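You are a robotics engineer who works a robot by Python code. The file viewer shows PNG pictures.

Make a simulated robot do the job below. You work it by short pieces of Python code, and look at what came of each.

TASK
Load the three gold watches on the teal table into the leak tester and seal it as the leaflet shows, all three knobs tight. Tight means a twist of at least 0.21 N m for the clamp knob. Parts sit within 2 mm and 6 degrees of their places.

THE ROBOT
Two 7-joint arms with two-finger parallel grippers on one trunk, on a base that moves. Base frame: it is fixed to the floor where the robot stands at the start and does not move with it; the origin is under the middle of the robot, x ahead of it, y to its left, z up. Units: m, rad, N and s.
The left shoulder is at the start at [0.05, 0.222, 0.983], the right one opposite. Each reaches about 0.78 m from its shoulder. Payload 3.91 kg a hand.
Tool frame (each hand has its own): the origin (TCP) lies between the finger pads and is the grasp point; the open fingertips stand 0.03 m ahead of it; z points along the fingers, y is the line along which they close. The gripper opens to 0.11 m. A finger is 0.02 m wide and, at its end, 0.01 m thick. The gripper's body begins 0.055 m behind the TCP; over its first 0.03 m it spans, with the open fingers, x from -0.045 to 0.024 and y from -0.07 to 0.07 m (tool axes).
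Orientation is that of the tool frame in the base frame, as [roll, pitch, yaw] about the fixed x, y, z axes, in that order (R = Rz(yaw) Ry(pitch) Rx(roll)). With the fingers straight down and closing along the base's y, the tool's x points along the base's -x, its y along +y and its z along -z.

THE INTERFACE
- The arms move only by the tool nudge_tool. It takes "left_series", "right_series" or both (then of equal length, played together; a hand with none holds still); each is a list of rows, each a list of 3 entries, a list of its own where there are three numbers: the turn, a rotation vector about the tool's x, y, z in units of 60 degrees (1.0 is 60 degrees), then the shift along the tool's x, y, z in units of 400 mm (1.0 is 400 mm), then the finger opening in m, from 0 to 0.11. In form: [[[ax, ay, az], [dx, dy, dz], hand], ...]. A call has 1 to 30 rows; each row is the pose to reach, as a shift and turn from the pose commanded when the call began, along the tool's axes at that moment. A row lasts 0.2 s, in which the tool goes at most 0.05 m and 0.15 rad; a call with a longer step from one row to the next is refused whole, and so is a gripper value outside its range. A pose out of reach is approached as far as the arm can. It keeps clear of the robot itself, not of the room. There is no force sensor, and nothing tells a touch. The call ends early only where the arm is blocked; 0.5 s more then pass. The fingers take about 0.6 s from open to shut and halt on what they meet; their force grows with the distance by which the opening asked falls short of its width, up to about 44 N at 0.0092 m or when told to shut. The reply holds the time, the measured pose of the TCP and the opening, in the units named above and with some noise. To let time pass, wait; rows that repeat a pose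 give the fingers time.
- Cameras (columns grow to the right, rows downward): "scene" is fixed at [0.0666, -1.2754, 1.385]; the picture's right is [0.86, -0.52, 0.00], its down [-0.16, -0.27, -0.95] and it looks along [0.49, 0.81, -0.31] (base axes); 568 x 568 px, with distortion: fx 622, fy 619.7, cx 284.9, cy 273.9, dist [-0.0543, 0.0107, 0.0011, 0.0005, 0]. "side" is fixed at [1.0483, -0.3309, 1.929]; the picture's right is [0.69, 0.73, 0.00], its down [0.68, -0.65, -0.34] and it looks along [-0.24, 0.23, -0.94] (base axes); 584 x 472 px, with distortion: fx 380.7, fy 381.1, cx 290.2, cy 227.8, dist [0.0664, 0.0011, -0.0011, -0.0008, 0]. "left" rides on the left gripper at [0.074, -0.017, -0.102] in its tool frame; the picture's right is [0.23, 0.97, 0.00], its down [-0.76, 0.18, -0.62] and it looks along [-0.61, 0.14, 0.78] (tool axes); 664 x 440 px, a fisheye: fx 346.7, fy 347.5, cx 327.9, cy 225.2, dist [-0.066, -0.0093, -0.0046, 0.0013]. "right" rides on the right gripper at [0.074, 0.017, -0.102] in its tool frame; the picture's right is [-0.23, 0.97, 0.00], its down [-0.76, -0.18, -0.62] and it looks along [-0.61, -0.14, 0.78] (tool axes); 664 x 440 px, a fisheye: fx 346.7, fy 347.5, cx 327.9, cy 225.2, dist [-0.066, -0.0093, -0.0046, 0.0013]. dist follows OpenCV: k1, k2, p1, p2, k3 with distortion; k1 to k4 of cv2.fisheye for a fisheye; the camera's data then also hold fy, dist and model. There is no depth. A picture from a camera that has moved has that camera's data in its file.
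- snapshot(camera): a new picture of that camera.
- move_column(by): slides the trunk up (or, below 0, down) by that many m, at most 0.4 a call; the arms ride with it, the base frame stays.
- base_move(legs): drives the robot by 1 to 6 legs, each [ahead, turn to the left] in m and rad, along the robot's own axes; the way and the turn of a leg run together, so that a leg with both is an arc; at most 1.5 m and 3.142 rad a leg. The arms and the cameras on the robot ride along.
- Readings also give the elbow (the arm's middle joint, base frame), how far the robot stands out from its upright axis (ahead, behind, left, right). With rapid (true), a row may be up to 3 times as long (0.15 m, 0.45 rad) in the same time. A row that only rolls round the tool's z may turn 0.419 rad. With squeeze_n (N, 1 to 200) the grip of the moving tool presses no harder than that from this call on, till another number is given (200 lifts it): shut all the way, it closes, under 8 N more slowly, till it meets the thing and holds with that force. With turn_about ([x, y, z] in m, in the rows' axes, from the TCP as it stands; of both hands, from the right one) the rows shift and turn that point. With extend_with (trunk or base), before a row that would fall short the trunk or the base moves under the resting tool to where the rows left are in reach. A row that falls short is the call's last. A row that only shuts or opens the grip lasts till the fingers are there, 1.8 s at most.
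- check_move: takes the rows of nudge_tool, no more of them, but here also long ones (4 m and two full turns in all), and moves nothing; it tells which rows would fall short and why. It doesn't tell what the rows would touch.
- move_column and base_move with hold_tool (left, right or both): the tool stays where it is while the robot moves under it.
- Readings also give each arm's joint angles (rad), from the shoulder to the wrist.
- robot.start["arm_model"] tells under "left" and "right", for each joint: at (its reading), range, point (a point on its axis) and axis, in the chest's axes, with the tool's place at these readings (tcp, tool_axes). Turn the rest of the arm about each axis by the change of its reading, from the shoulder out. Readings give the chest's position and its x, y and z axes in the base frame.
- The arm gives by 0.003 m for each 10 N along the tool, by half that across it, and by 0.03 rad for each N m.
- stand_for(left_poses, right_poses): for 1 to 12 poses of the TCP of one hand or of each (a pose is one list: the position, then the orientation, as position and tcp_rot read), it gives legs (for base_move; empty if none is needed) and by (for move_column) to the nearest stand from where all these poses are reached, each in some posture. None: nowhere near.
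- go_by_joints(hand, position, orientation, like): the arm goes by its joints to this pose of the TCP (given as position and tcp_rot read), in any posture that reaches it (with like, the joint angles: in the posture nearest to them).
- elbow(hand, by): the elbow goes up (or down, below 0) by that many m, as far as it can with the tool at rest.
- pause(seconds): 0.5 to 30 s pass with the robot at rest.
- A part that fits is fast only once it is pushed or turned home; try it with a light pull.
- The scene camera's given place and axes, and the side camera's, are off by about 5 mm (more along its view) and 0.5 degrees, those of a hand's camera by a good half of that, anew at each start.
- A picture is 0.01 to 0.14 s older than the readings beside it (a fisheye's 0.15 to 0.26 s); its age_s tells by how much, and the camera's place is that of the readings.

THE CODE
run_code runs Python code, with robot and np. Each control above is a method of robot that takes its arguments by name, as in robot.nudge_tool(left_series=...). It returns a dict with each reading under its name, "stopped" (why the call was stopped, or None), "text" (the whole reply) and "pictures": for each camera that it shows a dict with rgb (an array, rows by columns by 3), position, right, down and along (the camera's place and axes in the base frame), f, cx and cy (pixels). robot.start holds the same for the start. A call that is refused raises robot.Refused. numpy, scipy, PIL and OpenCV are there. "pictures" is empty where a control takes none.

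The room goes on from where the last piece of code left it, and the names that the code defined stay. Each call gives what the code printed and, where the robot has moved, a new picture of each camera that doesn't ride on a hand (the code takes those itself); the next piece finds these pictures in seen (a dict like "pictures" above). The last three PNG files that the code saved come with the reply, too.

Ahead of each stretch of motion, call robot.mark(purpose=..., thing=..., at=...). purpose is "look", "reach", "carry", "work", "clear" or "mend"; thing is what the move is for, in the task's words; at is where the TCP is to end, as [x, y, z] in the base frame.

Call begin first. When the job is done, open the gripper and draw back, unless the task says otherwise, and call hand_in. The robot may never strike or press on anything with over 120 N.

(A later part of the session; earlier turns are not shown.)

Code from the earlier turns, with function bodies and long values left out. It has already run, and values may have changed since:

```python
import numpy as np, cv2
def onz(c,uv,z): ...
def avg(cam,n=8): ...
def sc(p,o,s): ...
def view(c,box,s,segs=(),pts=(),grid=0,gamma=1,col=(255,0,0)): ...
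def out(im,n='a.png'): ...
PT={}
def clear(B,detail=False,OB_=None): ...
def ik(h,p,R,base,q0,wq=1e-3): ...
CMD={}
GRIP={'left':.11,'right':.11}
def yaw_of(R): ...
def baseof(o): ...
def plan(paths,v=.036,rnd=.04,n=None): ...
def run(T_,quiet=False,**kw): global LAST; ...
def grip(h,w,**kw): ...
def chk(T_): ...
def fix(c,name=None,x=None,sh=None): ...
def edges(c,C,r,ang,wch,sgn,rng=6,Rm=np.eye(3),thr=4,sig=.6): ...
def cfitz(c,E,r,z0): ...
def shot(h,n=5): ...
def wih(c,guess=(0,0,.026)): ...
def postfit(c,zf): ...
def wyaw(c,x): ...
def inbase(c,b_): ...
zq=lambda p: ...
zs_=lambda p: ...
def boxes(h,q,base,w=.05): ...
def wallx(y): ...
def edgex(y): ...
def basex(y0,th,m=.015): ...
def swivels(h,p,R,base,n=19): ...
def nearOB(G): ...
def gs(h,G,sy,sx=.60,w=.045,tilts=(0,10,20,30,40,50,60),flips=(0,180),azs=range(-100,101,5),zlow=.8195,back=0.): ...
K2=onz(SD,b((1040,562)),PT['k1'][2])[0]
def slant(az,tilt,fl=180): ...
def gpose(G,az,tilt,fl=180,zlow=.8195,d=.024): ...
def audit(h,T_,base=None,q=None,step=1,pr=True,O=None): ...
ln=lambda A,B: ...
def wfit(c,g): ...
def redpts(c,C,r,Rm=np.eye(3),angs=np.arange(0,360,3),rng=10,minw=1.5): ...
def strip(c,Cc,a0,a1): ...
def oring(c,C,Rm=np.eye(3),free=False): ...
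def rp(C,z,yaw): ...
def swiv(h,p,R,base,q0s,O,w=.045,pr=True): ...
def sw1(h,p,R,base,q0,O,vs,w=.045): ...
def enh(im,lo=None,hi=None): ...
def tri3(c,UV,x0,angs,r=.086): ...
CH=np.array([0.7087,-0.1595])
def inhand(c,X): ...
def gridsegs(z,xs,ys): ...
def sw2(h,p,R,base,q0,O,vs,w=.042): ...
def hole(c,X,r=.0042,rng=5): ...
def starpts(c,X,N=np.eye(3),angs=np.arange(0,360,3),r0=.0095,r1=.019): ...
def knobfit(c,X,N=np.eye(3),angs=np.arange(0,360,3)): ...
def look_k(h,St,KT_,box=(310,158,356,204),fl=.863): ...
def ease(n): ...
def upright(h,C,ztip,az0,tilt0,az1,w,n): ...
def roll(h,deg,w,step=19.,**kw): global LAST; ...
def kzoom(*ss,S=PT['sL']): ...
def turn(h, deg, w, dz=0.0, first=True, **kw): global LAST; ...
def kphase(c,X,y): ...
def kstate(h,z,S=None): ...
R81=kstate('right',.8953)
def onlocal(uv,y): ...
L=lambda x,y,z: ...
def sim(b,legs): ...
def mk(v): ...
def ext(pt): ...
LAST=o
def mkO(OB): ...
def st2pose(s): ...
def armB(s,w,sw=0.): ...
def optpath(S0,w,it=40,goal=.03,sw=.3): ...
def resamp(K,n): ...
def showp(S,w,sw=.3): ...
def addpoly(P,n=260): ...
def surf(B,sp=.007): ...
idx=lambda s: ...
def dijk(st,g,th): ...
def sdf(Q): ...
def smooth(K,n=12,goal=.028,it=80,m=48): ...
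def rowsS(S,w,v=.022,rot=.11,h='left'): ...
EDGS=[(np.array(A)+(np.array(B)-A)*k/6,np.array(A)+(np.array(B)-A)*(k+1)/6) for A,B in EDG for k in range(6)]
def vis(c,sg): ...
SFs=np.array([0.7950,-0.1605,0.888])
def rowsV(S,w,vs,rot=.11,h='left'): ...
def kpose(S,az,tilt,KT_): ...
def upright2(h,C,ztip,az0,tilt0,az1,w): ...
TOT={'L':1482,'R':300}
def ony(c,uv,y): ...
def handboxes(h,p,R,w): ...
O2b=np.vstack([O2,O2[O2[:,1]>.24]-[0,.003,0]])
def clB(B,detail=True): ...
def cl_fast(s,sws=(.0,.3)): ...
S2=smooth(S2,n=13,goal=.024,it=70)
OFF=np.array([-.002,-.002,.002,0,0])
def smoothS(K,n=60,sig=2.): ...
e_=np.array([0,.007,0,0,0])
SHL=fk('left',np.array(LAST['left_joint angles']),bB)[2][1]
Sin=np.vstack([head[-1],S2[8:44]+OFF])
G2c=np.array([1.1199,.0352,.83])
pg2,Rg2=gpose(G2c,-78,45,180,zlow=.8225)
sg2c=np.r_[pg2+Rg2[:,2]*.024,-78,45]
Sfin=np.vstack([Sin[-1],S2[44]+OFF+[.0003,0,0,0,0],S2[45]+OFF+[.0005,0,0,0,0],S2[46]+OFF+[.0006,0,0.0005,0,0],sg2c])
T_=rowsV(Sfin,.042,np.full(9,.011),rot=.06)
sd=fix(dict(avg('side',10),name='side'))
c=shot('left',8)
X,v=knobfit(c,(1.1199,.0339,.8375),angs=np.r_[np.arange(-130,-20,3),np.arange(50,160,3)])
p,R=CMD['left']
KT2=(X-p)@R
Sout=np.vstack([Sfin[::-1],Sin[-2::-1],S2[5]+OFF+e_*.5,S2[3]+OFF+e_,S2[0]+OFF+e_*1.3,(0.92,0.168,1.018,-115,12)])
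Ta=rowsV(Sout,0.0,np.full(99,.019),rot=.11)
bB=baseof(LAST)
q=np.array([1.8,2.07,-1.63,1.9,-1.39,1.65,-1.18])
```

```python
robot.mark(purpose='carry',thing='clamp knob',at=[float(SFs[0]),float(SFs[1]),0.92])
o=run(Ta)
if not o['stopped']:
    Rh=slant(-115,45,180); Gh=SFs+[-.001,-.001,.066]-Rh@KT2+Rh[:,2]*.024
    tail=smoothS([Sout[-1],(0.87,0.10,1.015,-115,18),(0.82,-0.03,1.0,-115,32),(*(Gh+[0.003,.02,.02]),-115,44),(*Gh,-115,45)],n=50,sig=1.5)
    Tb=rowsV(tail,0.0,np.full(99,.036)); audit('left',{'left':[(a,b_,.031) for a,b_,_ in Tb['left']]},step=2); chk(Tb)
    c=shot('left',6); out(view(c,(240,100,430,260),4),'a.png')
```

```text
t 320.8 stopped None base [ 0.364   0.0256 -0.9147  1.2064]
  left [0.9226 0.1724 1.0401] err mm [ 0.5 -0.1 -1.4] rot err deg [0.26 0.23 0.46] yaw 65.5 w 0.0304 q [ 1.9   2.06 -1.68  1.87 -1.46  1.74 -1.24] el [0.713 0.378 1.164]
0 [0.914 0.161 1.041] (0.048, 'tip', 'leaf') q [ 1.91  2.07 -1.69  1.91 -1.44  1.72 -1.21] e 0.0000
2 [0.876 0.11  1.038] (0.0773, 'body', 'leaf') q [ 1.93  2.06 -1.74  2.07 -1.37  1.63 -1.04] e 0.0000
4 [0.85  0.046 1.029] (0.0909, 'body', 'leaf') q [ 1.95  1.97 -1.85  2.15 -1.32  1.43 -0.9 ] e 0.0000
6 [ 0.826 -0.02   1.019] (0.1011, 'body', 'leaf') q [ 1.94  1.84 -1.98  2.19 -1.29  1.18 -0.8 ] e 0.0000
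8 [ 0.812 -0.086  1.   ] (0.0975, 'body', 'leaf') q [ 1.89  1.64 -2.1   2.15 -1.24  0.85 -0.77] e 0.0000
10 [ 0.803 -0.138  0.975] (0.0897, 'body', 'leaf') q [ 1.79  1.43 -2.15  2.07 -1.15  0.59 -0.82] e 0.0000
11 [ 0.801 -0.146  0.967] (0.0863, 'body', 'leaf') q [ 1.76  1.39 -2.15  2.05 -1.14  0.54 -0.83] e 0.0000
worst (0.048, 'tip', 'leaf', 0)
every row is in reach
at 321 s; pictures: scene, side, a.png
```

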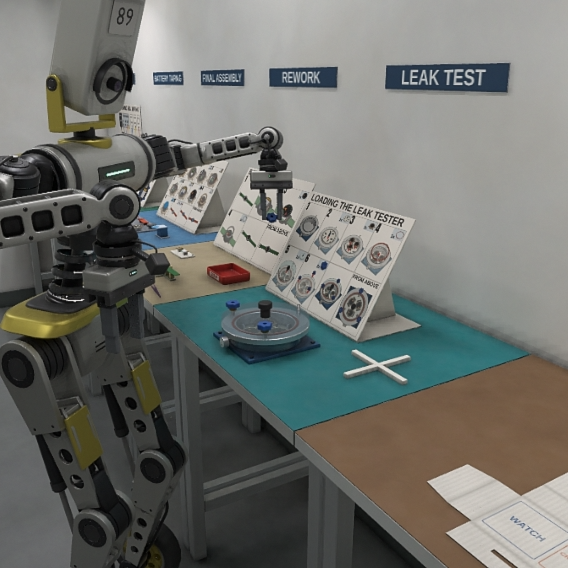

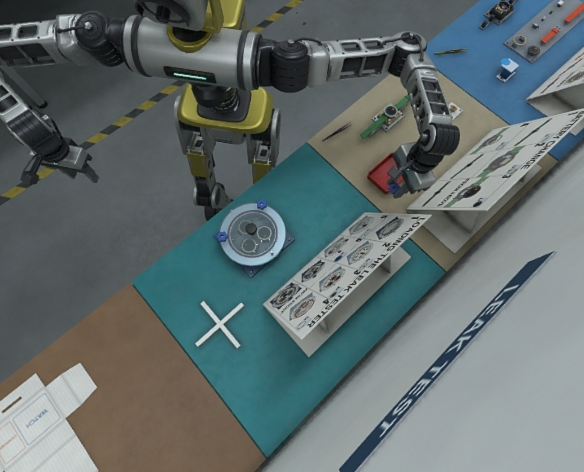

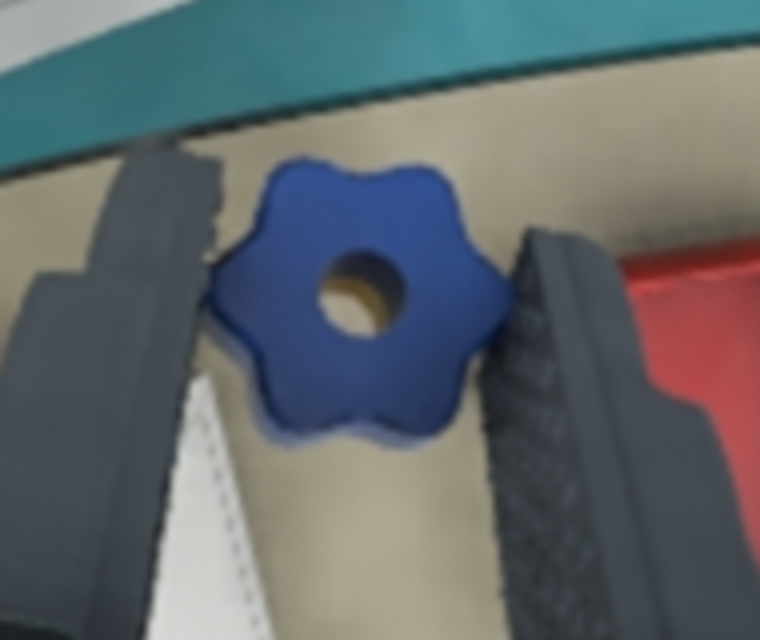

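```python
run(Tb)
c=shot('left',8); L109=c
p,R=CMD['left']; Xk=p+R@KT2
out(view(c,(0,0,664,440),1.5,pts=[SFs,Xk]),'a.png')
out(view(c,(280,150,380,250),8,pts=[SFs,SFs-[0,0,.011],SFs-[0,0,.025],Xk],gamma=.8),'b.png')
E=edges(c,(*CH,.865),.096,np.arange(0,360,3),(1,0,0),-1,rng=7,thr=8); print(cfitz(c,E,.0961,.865) if len(E)>8 else len(E),Xk)
s=fix(dict(avg('scene',12),name='scene')); out(view(s,(275,255,325,325),12,gamma=.8,pts=[Xk,SFs]),'c.png')
```

```text
t 323.7 stopped None base [ 0.3637  0.0254 -0.9147  1.2057]
  left [ 0.8023 -0.1482  0.9652] err mm [ 0.9 -2.1 -2.1] rot err deg [0.24 0.19 0.2 ] yaw 65.5 w 0.0304 q [ 1.76  1.39 -2.16  2.04 -1.13  0.54 -0.83] el [0.843 0.241 1.209]
(array([ 0.70883737, -0.1594172 ,  0.86506826]), 0.18, 88) [ 0.794  -0.1615  0.954 ]
at 324 s; pictures: scene, side, a.png, b.png, c.png
```

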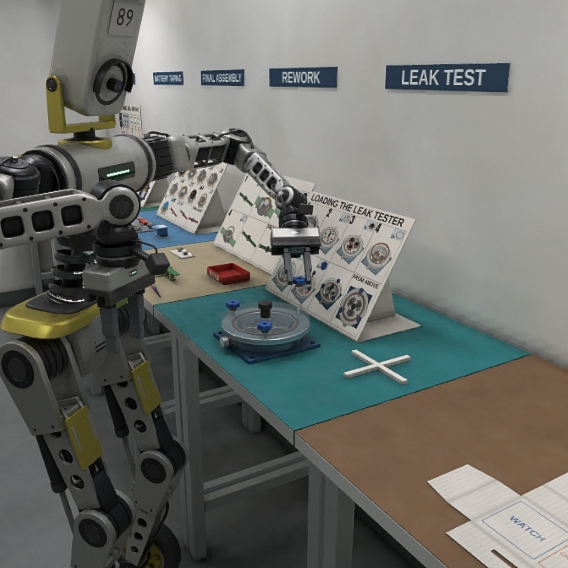

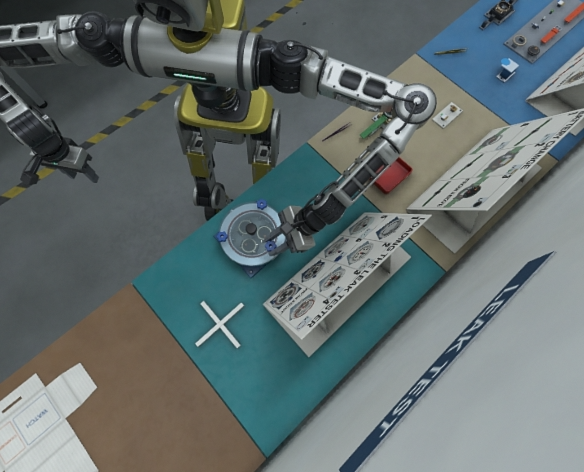

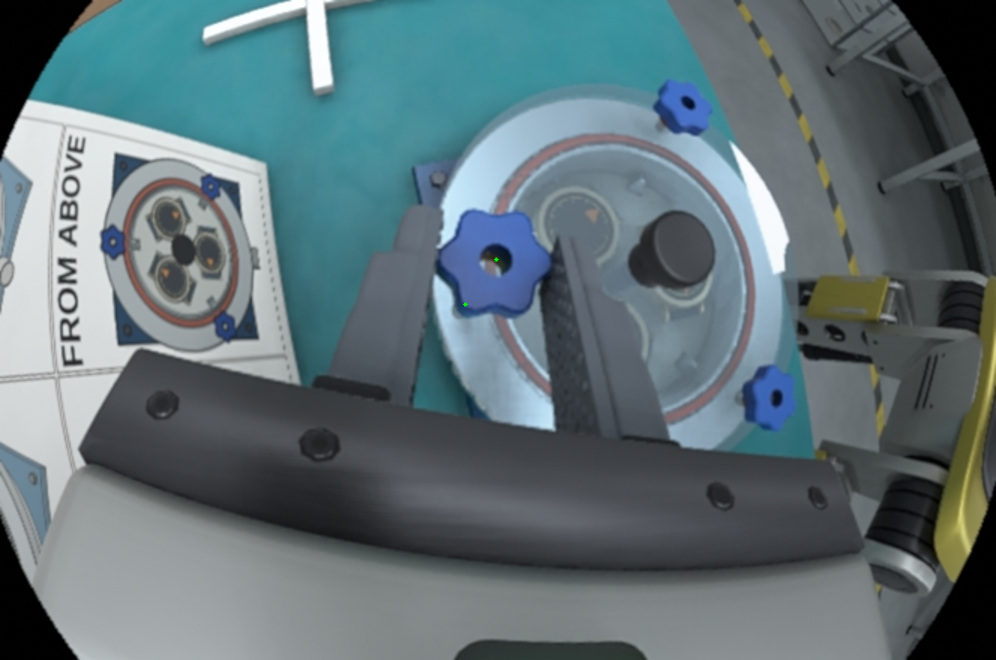

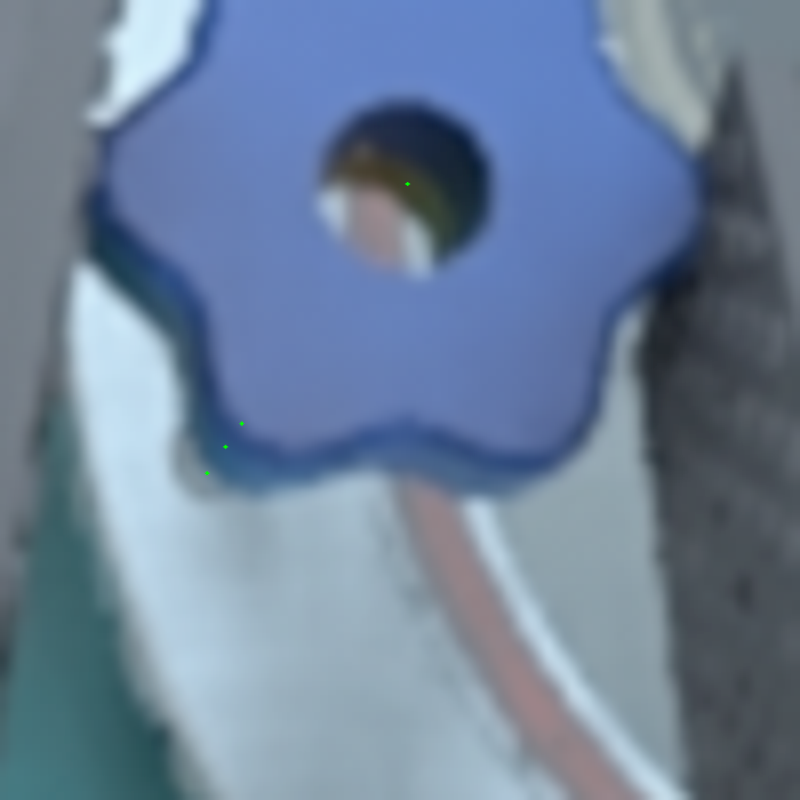

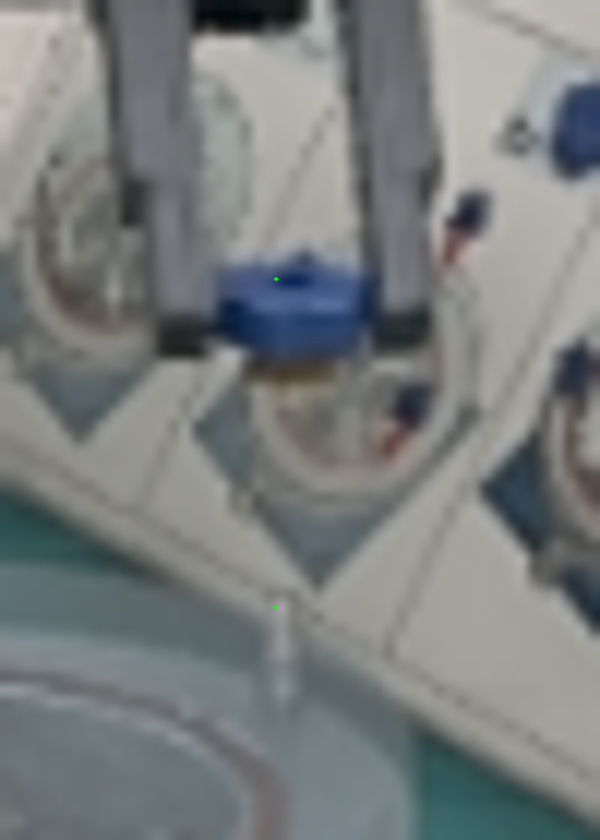

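```python
print(onz(L109,np.array([sc((208,462),(280,150),8)]),.865).round(4))
St=np.array([0.7947,-0.1612,.89])
ph,Rh=kpose(np.r_[St[:2],.890+.018+.003],-115,45,KT2)
T_=plan({'left':[(ph,Rh,0)]},n=5); audit('left',{'left':[(a,b_,.031) for a,b_,_ in T_['left']]},pr=False); run(T_)
c=shot('left',8); L110=c
p,R=CMD['left']; Xk=p+R@KT2
E=edges(c,(*CH,.865),.096,np.arange(0,360,3),(1,0,0),-1,rng=7,thr=8); F=cfitz(c,E,.0961,.865); print(F,Xk)
out(view(c,(308,151,354,197),18,pts=[St,Xk,Xk-[0,0,.018]],gamma=.8),'b.png')
s=fix(dict(avg('scene',12),name='scene')); out(view(s,(280,280,320,325),16,gamma=.8),'c.png')
def kh(c,X): return hole(c,X,rng=8)[0][0][:2].round(4)
print('L',kh(c,(.666,-.084,.8955)),'R',kh(c,(.664,-.234,.8955)))
```

```text
[[ 0.7949 -0.1611  0.865 ]]
worst (0.0643, 'body', 'leaf', 4)
t 325.1 stopped None base [ 0.3638  0.0254 -0.9147  1.2057]
  left [ 0.8031 -0.1464  0.9234] err mm [ 1.  -0.6 -0.9] rot err deg [0.24 0.19 0.2 ] yaw 65.5 w 0.0304 q [ 1.62  1.33 -2.16  1.97 -1.06  0.43 -0.97] el [0.849 0.228 1.201]
(array([ 0.70801941, -0.1584586 ,  0.86378214]), 0.14, 97) [ 0.7947 -0.1612  0.911 ]
L [ 0.6657 -0.0836] R [ 0.6637 -0.2324]
at 325 s; pictures: scene, side, b.png, c.png
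```

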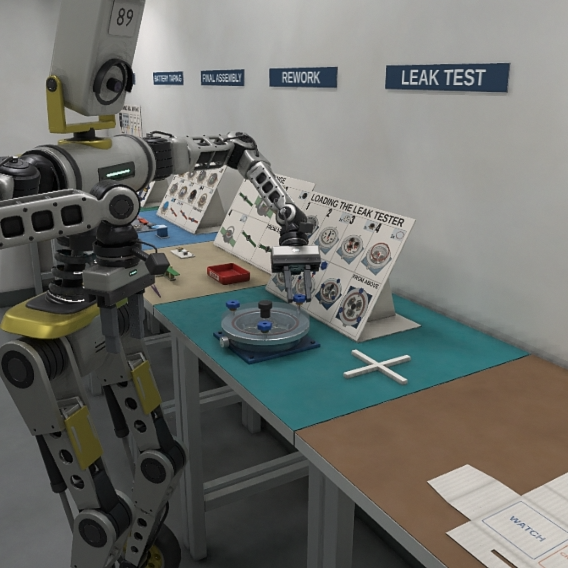

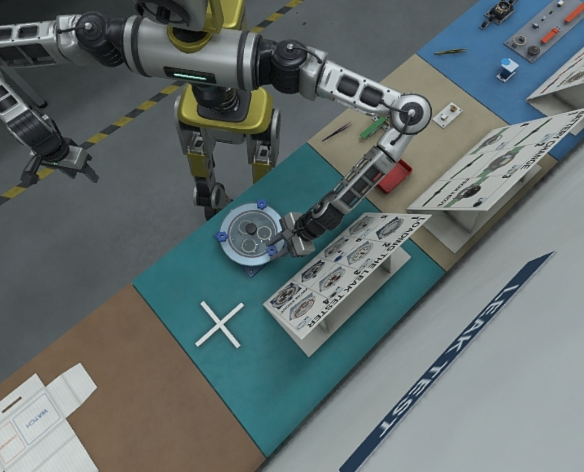

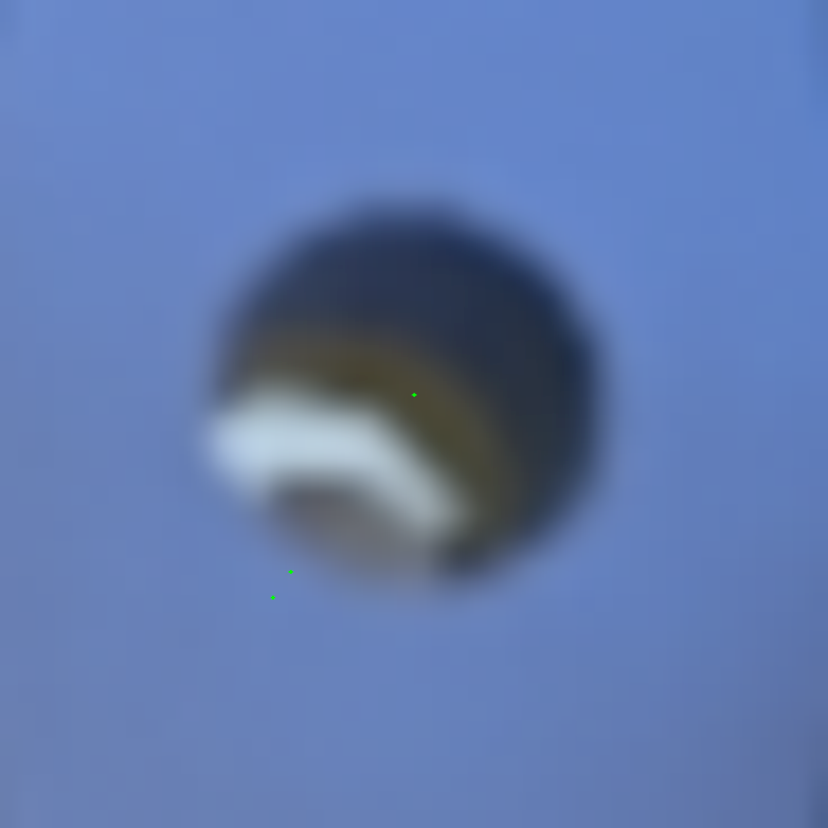

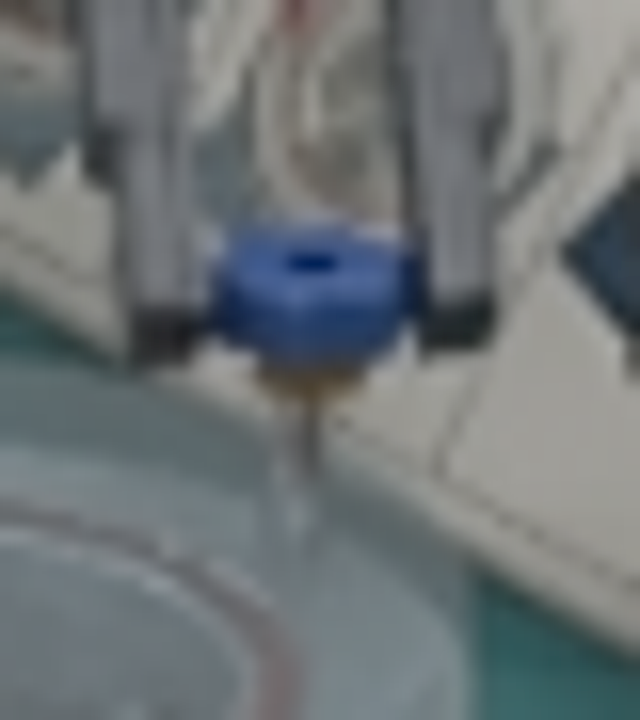

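```python
Sb=onz(L110,np.array([sc((312,603),(308,151),18)]),.8888)[0]; print(Sb.round(4))
St=np.array([0.7935,-0.1603,.8888])
p1,_=kpose(np.r_[St[:2],.8888+.018+.002],-115,45,KT2); p2,_=kpose(np.r_[St[:2],.8980],-115,45,KT2)
run({'left':[(p1,Rh,0),(p1+(p2-p1)*.1,Rh,0),(p1+(p2-p1)*.45,Rh,0),(p1+(p2-p1)*.8,Rh,0),(p2,Rh,0)]})
L111=look_k('left',St,KT2,box=(308,151,354,197))
s=fix(dict(avg('scene',12),name='scene')); out(view(s,(280,280,320,325),16,gamma=.8),'c.png')
```

```text
[ 0.7935 -0.161   0.8888]
t 326.3 stopped None base [ 0.3637  0.0257 -0.9149  1.2054]
  left [ 0.8023 -0.1459  0.9142] err mm [ 1.4 -1.   2.9] rot err deg [-0.35  0.14  0.2 ] yaw 65.2 w 0.0301 q [ 1.58  1.32 -2.15  1.96 -1.03  0.4  -1.02] el [0.849 0.226 1.195]
flange (array([ 0.70805173, -0.15899668,  0.86125561]), 0.12, 94) knob top over flange 0.0367
at 326 s; pictures: scene, side, b.png, c.png
```

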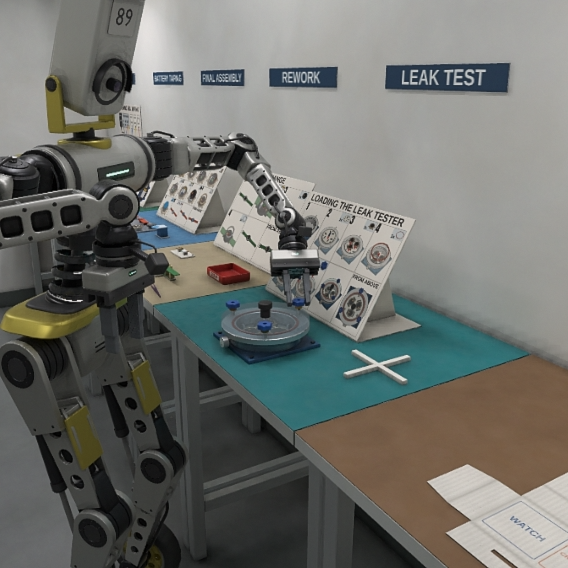

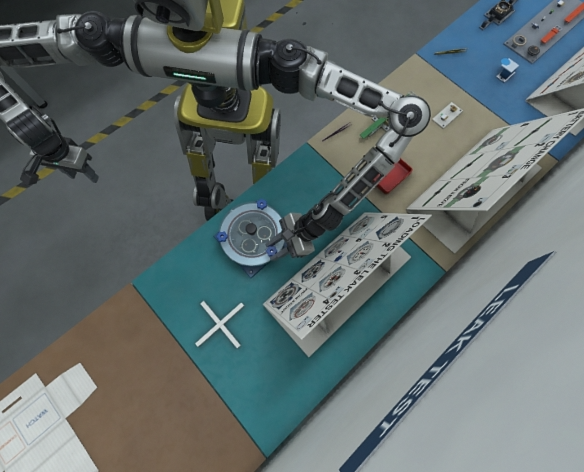

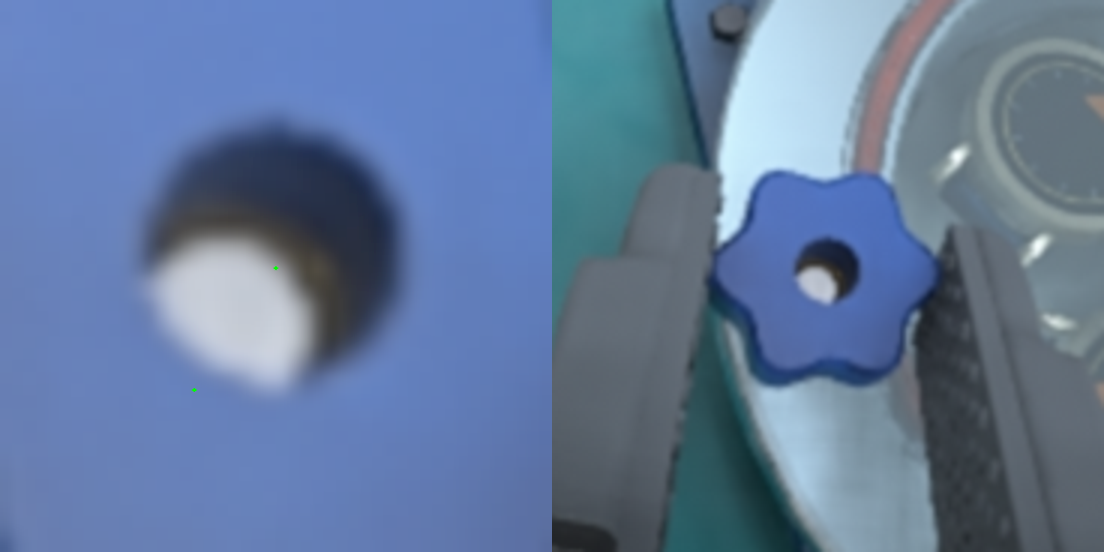

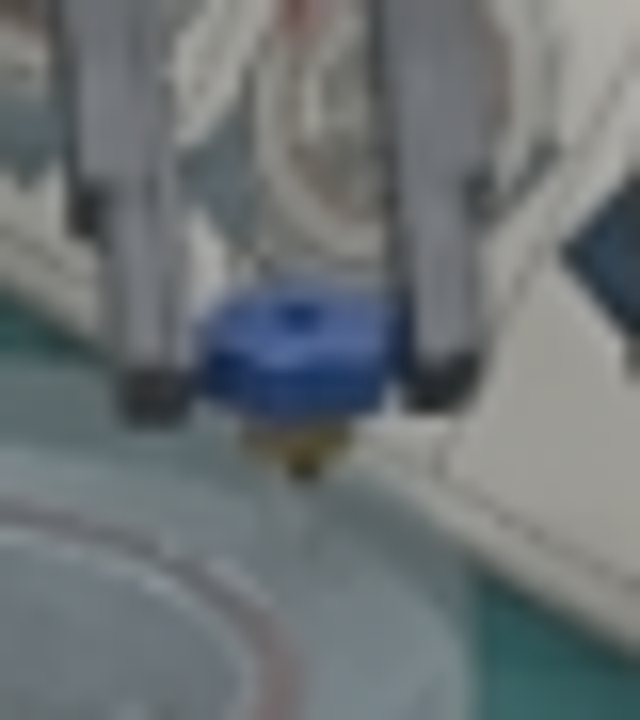

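```python
p,R=CMD['left']; pl=p+[0,0,.003]
robot.mark(purpose='reach',thing='clamp knob',at=[float(St[0]),float(St[1]),0.917])
run({'left':[(pl,R,0.0),(pl,R,.046)]})
c=shot('left',6); L112=c
X,v=knobfit(c,(St[0],St[1],.9003))
ph0=np.degrees(np.arctan2(v[2],v[1]))/6%60; y1=224+((ph0-1.0-224+30)%60-30); print(ph0,y1)
T_=upright2('left',np.r_[St[:2],0],.8875,-115,45,y1-180,.044)
audit('left',T_,step=2); chk(T_)
out(view(c,(241,89,425,273),3),'b.png')
```

```text
t 327.0 stopped None base [ 0.3632  0.0255 -0.9146  1.2056]
  left [ 0.8024 -0.1432  0.9125] err mm [ 1.5  1.7 -1.8] rot err deg [0.15 0.4  0.21] yaw 65.6 w 0.0461 q [ 1.58  1.33 -2.15  1.96 -1.04  0.41 -1.01] el [0.851 0.224 1.194]
knob hole [ 0.79272 -0.16279  0.00444] 0.09 star r 0.01335 phase 46.9 dist 0.1382
46.8794466364416 225.8794466364416
0 [ 0.8   -0.146  0.915] (0.0637, 'body', 'leaf') q [ 1.66  1.31 -2.21  1.99 -1.22  0.41 -0.79] e 0.0000
2 [ 0.797 -0.149  0.917] (0.0766, 'body', 'leaf') q [ 1.77  1.21 -2.26  2.05 -1.64  0.58 -0.2 ] e 0.0000
4 [ 0.795 -0.153  0.918] (0.078, 'tip', 'leaf') q [ 1.82  1.07 -2.26  2.04 -1.72  0.79  0.09] e 0.0000
6 [ 0.794 -0.158  0.918] (0.0784, 'tip', 'leaf') q [ 1.84  0.91 -2.25  1.96 -1.62  0.97  0.23] e 0.0000
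8 [ 0.794 -0.16   0.918] (0.0784, 'tip', 'leaf') q [ 1.83  0.82 -2.25  1.9  -1.55  1.06  0.49] e 0.0000
10 [ 0.794 -0.16   0.918] (0.0816, 'tip', 'leaf') q [ 1.84  0.82 -2.25  1.9  -1.55  1.05  1.13] e 0.0000
12 [ 0.794 -0.16   0.918] (0.0863, 'cam', 'leaf') q [ 1.84  0.82 -2.26  1.9  -1.55  1.05  1.77] e 0.0000
14 [ 0.794 -0.16   0.918] (0.0862, 'tip', 'leaf') q [ 1.84  0.82 -2.26  1.9  -1.54  1.05  2.41] e 0.0000
16 [ 0.794 -0.16   0.918] (0.0811, 'tip', 'leaf') q [ 1.84  0.82 -2.27  1.9  -1.54  1.05  2.73] e 0.0000
worst (0.0637, 'body', 'leaf', 0)
every row is in reach
at 327 s; pictures: scene, side, b.png
```

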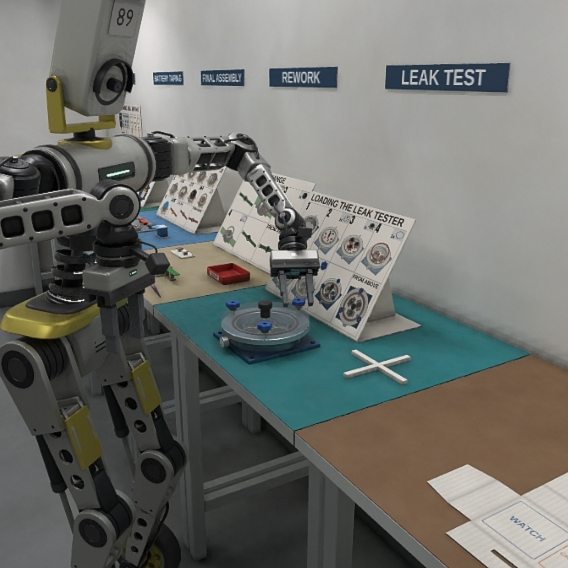

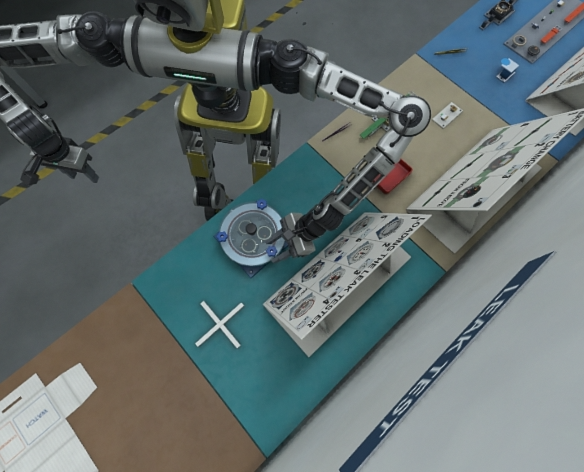

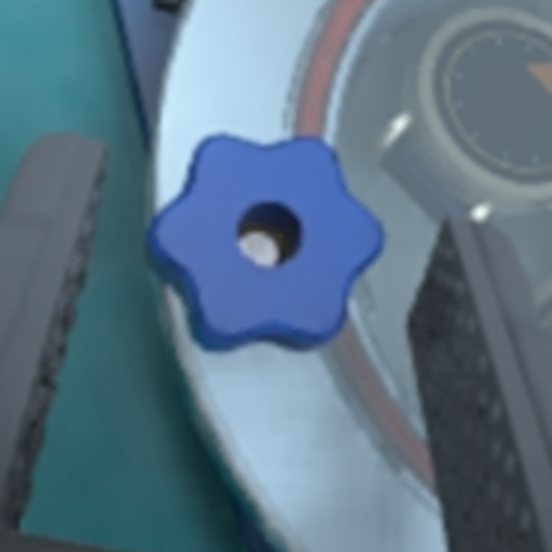

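```python
T_=upright2('left',np.array([0.7935,-0.161,0]),.8875,-115,45,y1-180,.044)
run(T_)
c=kstate('left',.901); L113=c
E=edges(c,(*CH,.865),.096,np.arange(0,360,3),(1,0,0),-1,rng=7,thr=8); print(cfitz(c,E,.0961,.865) if len(E)>10 else None)
for z in(.899,.901,.903): print(z,hole(c,(X[0],X[1],z),rng=8)[0])
kzoom(c['scene'],S=PT['sF'])
out(view(c,(0,0,664,440),1.3),'a.png')
```

```text
t 330.9 stopped None base [ 0.3633  0.0254 -0.9147  1.2061]
  left [ 0.7949 -0.1611  0.9165] err mm [ 1.4 -0.1 -1. ] rot err deg [0.22 0.31 0.19] yaw -133.9 w 0.0443 q [ 1.75  0.86 -2.14  1.89 -1.59  1.12  2.72] el [0.866 0.089 1.23 ]
hole [ 0.79291 -0.16267  0.00429] 0.03 phase rel hand, r (1.3, 0.01345) cmd yaw -134.1
(array([ 0.70824856, -0.16084136,  0.86587416]), 0.15, 71)
0.899 (array([ 0.79225494, -0.1637584 ,  0.00436304]), 0.04, 36)
0.901 (array([ 0.79291429, -0.16266471,  0.00428733]), 0.03, 36)
0.903 (array([ 0.79357267, -0.16157304,  0.00422045]), 0.02, 36)
at 331 s; pictures: scene, side, b.png, c.png, a.png
```

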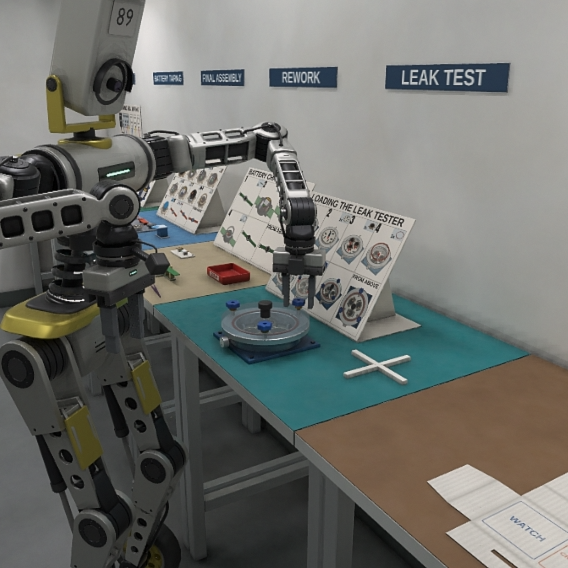

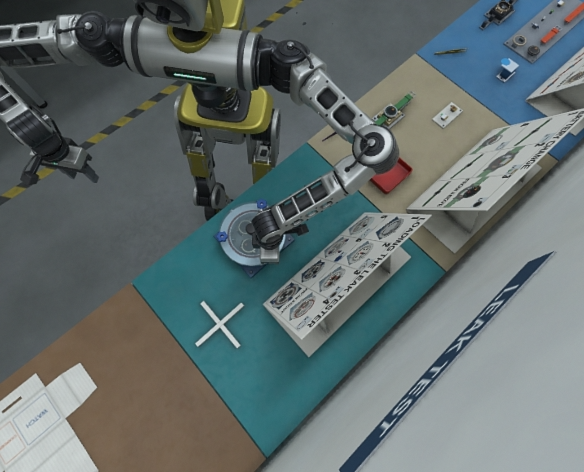

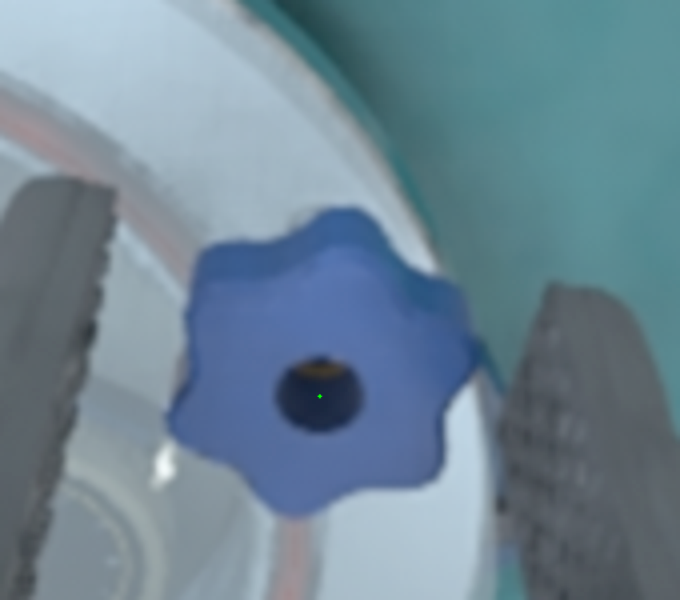

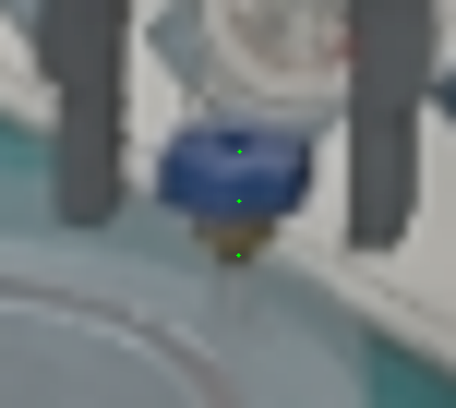

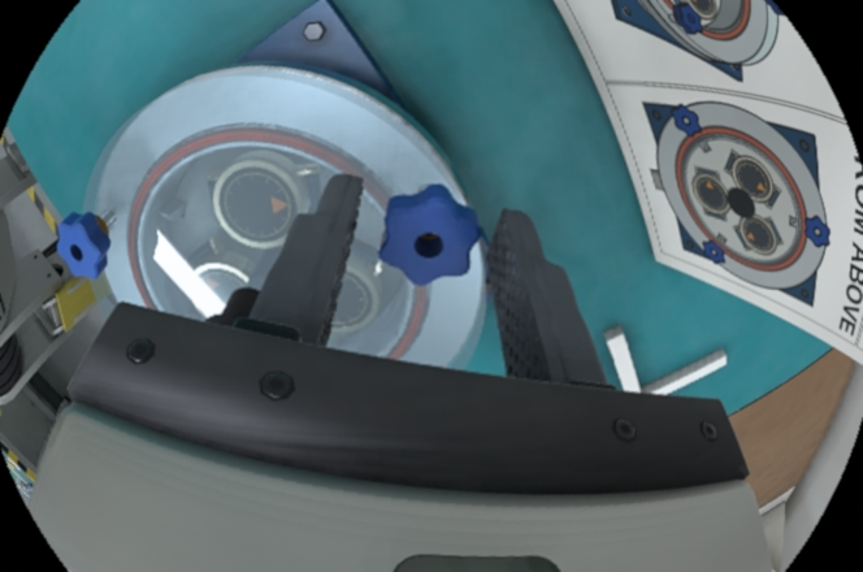

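```python
p,R=CMD['left']; pk=p+[0,-0.0007,0]
robot.mark(purpose='work',thing='clamp knob',at=list(map(float,pk)))
run({'left':[(pk,R,.038)]},quiet=True)
TOT['F']=0; SN=[]
for k in range(2):
    turn('left',300,0.0,dz=[.0010,.0004][k],squeeze_n=12); TOT['F']+=300
    c=kstate('left',.901-.0012*k); SN.append(c)
    if LAST['left_gripper_width']>.028: print('resistance'); break
    if k<1: turn('left',-300,.041,dz=.0002)
kzoom(L113['scene'],*[q['scene'] for q in SN],S=PT['sF'])
out(np.hstack([view(q,(280,130,380,220),5,gamma=.7) for q in[L113]+SN]),'a.png')
```

```text
t 336.3 stopped None base [ 0.3638  0.025  -0.9149  1.2067]
  left [ 0.7954 -0.1598  0.9143] err mm [ 1.9  1.9 -2.2] rot err deg [0.2  0.15 0.12] yaw -74.0 w 0.0275 q [ 1.75  0.85 -2.15  1.89 -1.59  1.11 -2.51] el [0.863 0.086 1.238]
hole [ 0.79377 -0.1616   0.00423] 0.03 phase rel hand, r (-0.3, 0.01353) cmd yaw -74.1
t 340.6 stopped None base [ 0.364   0.0261 -0.9147  1.2049]
  left [ 0.7953 -0.161   0.9152] err mm [ 1.8  0.7 -1.1] rot err deg [0.18 0.11 0.19] yaw -133.9 w 0.0416 q [ 1.76  0.85 -2.15  1.89 -1.59  1.12  2.72] el [0.866 0.088 1.232]
t 345.8 stopped None base [ 0.3639  0.0246 -0.9149  1.203 ]
  left [ 0.7951 -0.1607  0.9137] err mm [ 1.6  1.  -2.2] rot err deg [0.25 0.17 0.23] yaw -73.9 w 0.027 q [ 1.77  0.85 -2.17  1.89 -1.58  1.11 -2.51] el [0.863 0.086 1.237]
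hole [ 0.79406 -0.1626   0.00424] 0.04 phase rel hand, r (-0.7, 0.01354) cmd yaw -74.1
at 346 s; pictures: scene, side, b.png, c.png, a.png
```

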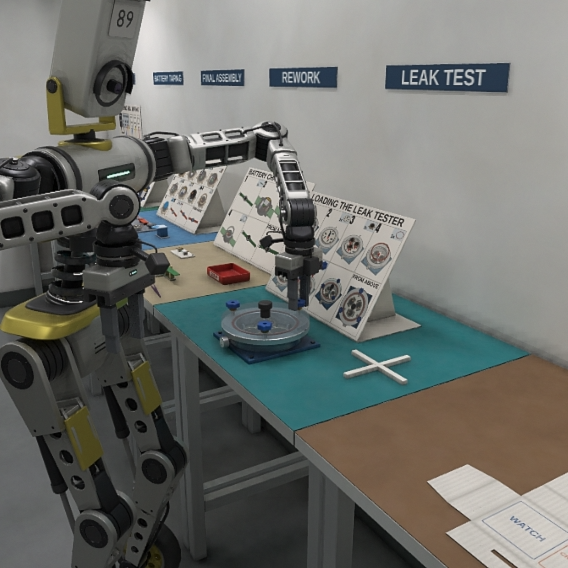

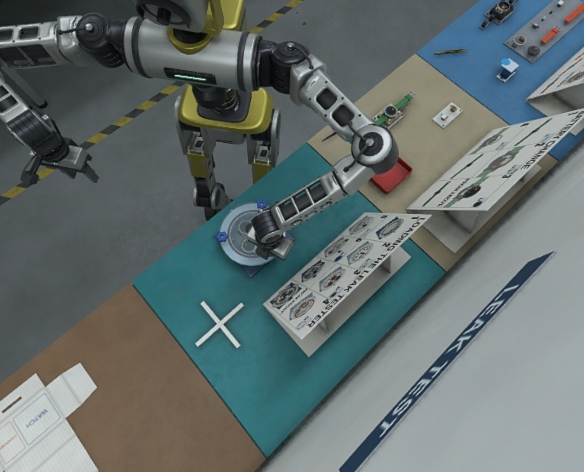

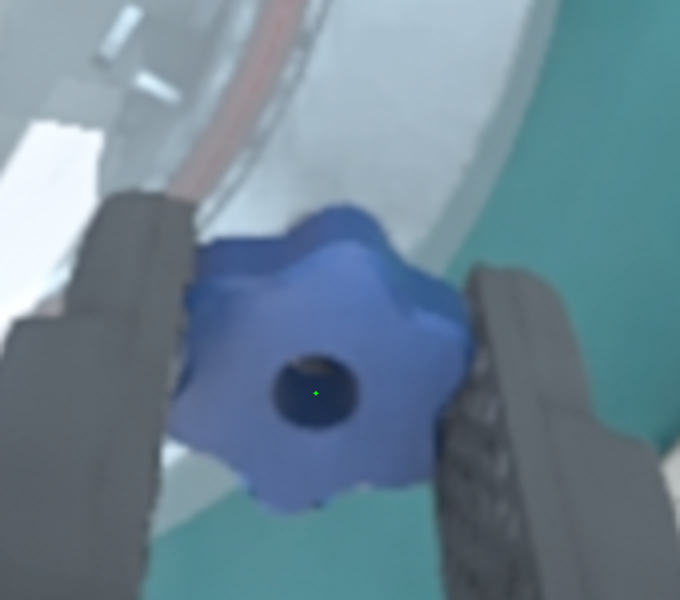

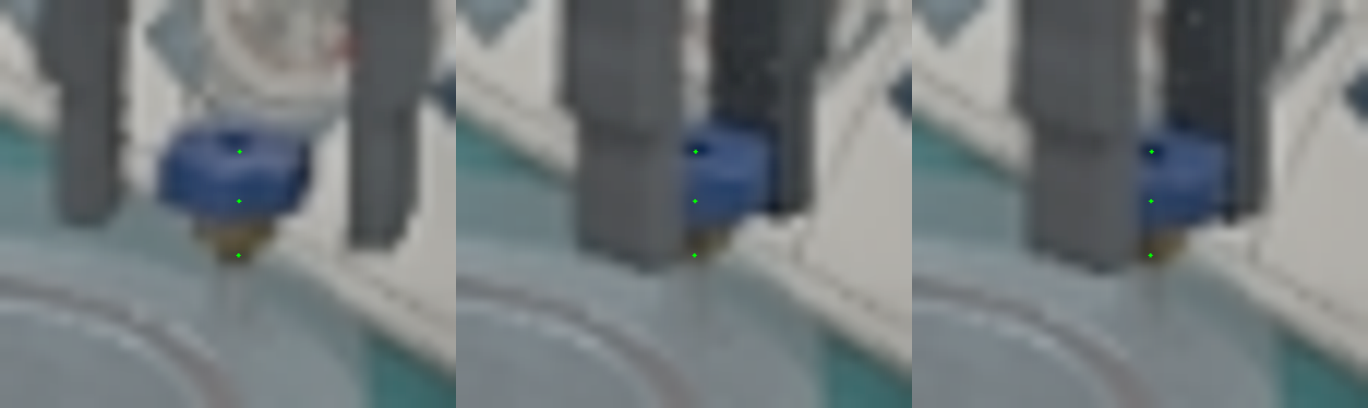

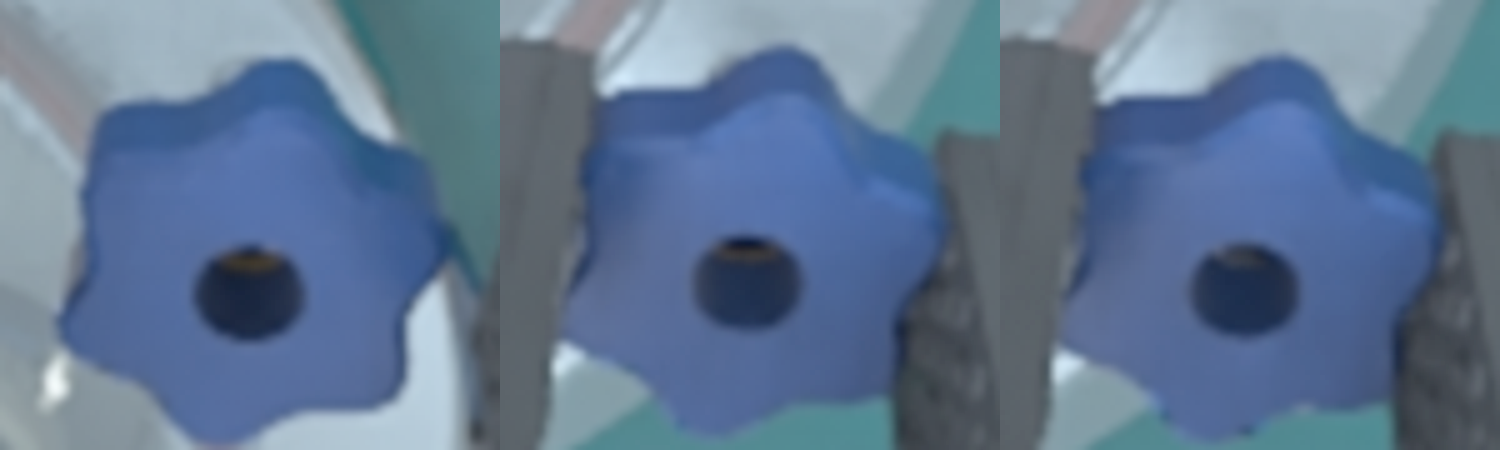

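```python
import inspect
print(TOT, GRIP, CMD['left'][0], yaw_of(CMD['left'][1]))
print(LAST['text'] if 'text' in LAST else LAST.keys())
```

```text
{'L': 1482, 'R': 1460, 'F': 600} {'left': 0.0, 'right': 0.05} [ 0.7935 -0.1617  0.9159] -74.12055336355843
t: 345.8
left_position: [0.7951, -0.1607, 0.9137]
left_tcp_rot: [-3.14, -0.005, 1.852]
left_gripper_width: 0.027
left_joint angles: [1.773, 0.848, -2.171, 1.894, -1.578, 1.108, -2.512]
left_elbow: [0.863, 0.0855, 1.2374]
right_position: [0.3228, -0.3993, 1.0223]
right_tcp_rot: [-3.14, -0.003, -0.953]
right_gripper_width: 0.0496
right_joint angles: [1.262, 1.374, -1.203, 2.32, -1.569, 1.655, 0.972]
right_elbow: [0.0363, -0.384, 1.189]
left joints allow a turn about the tool's z of: [0.349, -5.411]
trunk travel left (down, up): [-0.448, 0.035]
robot x, y, heading: [0.3599, 0.0269, -0.912]
stands out: [0.459, 0.293, 0.507, 0.575]
chest position: [0.3639, 0.0246, 1.203]
chest axes: [[0.6099, -0.7925, -0.0001], [0.7925, 0.6099, -0.0001], [0.0001, 0.0, 1.0]]
at 346 s; pictures: none, as the robot has not moved
```

```python
robot.mark(purpose='work',thing='clamp knob',at=[0.7935,-0.162,0.914])
for k in range(2):
    turn('left',-300,.041,dz=.0003)
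    turn('left',300,0.0,dz=.0005)
    TOT['F']+=300
print(TOT,CMD['left'][0])
c=kstate('left',0.897)
kzoom(R81['scene'],c['scene'],S=PT['sF'])
```

```text
t 350.0 stopped None base [ 0.3649  0.0248 -0.9147  1.207 ]
  left [ 0.7936 -0.1609  0.9147] err mm [ 0.1  0.8 -0.9] rot err deg [0.22 0.39 0.19] yaw -133.9 w 0.0414 q [ 1.74  0.85 -2.14  1.89 -1.59  1.12  2.73] el [0.869 0.086 1.232]
t 355.0 stopped None base [ 0.3644  0.0253 -0.9148  1.2084]
  left [ 0.7957 -0.1621  0.9123] err mm [ 2.2 -0.4 -2.8] rot err deg [-0.01  0.03  0.06] yaw -74.1 w 0.0275 q [ 1.74  0.85 -2.15  1.89 -1.6   1.1  -2.51] el [0.866 0.088 1.232]
t 359.3 stopped None base [ 0.3641  0.0258 -0.9147  1.2048]
  left [ 0.7945 -0.161   0.9138] err mm [ 1.   0.7 -1. ] rot err deg [0.38 0.23 0.19] yaw -133.9 w 0.0411 q [ 1.74  0.85 -2.14  1.89 -1.59  1.12  2.72] el [0.865 0.089 1.23 ]
t 364.3 stopped None base [ 0.3638  0.0253 -0.9147  1.2034]
  left [ 0.7959 -0.1619  0.9119] err mm [ 2.4 -0.2 -2.4] rot err deg [0.38 0.14 0.12] yaw -74.0 w 0.0274 q [ 1.77  0.84 -2.18  1.88 -1.58  1.1  -2.51] el [0.866 0.085 1.234]
{'L': 1482, 'R': 1460, 'F': 1200} [ 0.7935 -0.1617  0.9143]
hole [ 0.7941  -0.16228  0.00431] 0.04 phase rel hand, r (-0.8, 0.01366) cmd yaw -74.1
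at 364 s; pictures: scene, side, b.png, c.png
```

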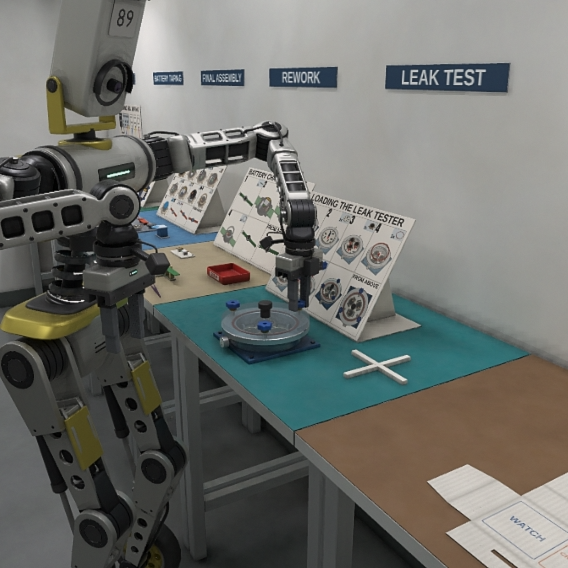

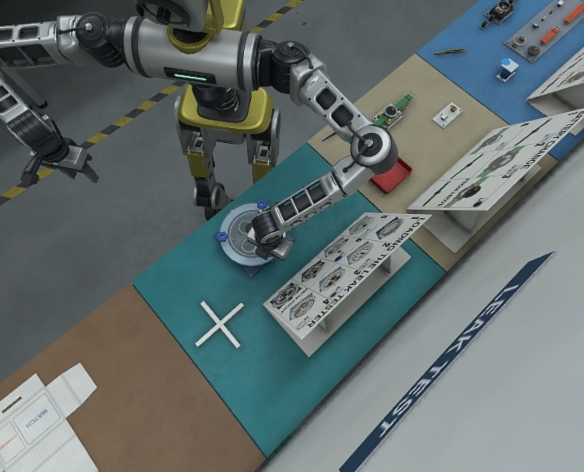

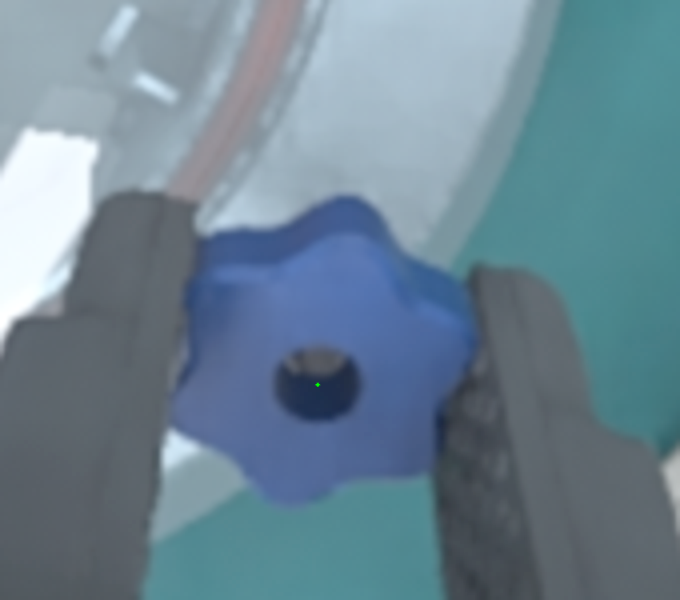

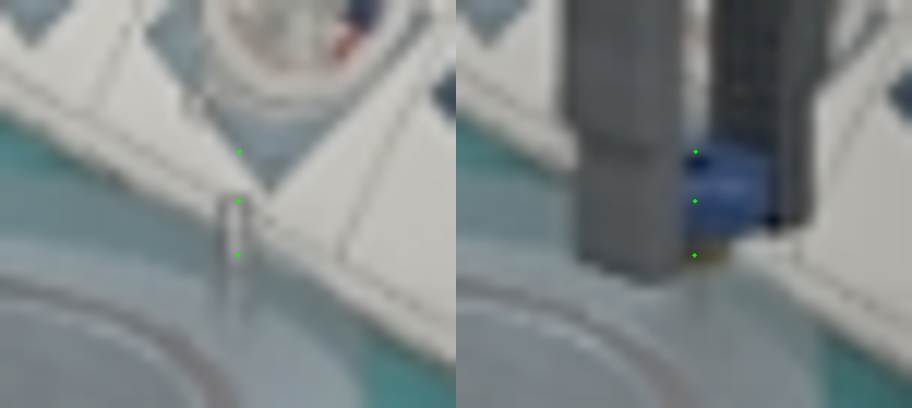

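```python
turn('left',-300,.041,dz=-.0005)
turn('left',300,0.0,dz=.0003)
TOT['F']+=300
print(TOT,CMD['left'][0])
c=kstate('left',0.8958)
kzoom(R81['scene'],c['scene'],S=PT['sF'])
```

```text
t 368.5 stopped None base [ 0.3636  0.0253 -0.9148  1.2032]
  left [ 0.794  -0.1592  0.9135] err mm [ 0.5  2.5 -1.3] rot err deg [0.1  0.11 0.3 ] yaw -133.8 w 0.0413 q [ 1.76  0.86 -2.16  1.89 -1.59  1.11  2.73] el [0.866 0.086 1.233]
t 373.7 stopped None base [ 0.3635  0.0259 -0.9149  1.2047]
  left [ 0.7949 -0.16    0.9123] err mm [ 1.4  1.7 -2.2] rot err deg [0.23 0.22 0.86] yaw -73.3 w 0.0283 q [ 1.77  0.84 -2.18  1.89 -1.58  1.1  -2.5 ] el [0.866 0.085 1.236]
{'L': 1482, 'R': 1460, 'F': 1500} [ 0.7935 -0.1617  0.9145]
hole [ 0.79473 -0.16392  0.00408] 0.17 phase rel hand, r (6.1, 0.0134) cmd yaw -74.1
at 374 s; pictures: scene, side, b.png, c.png
```

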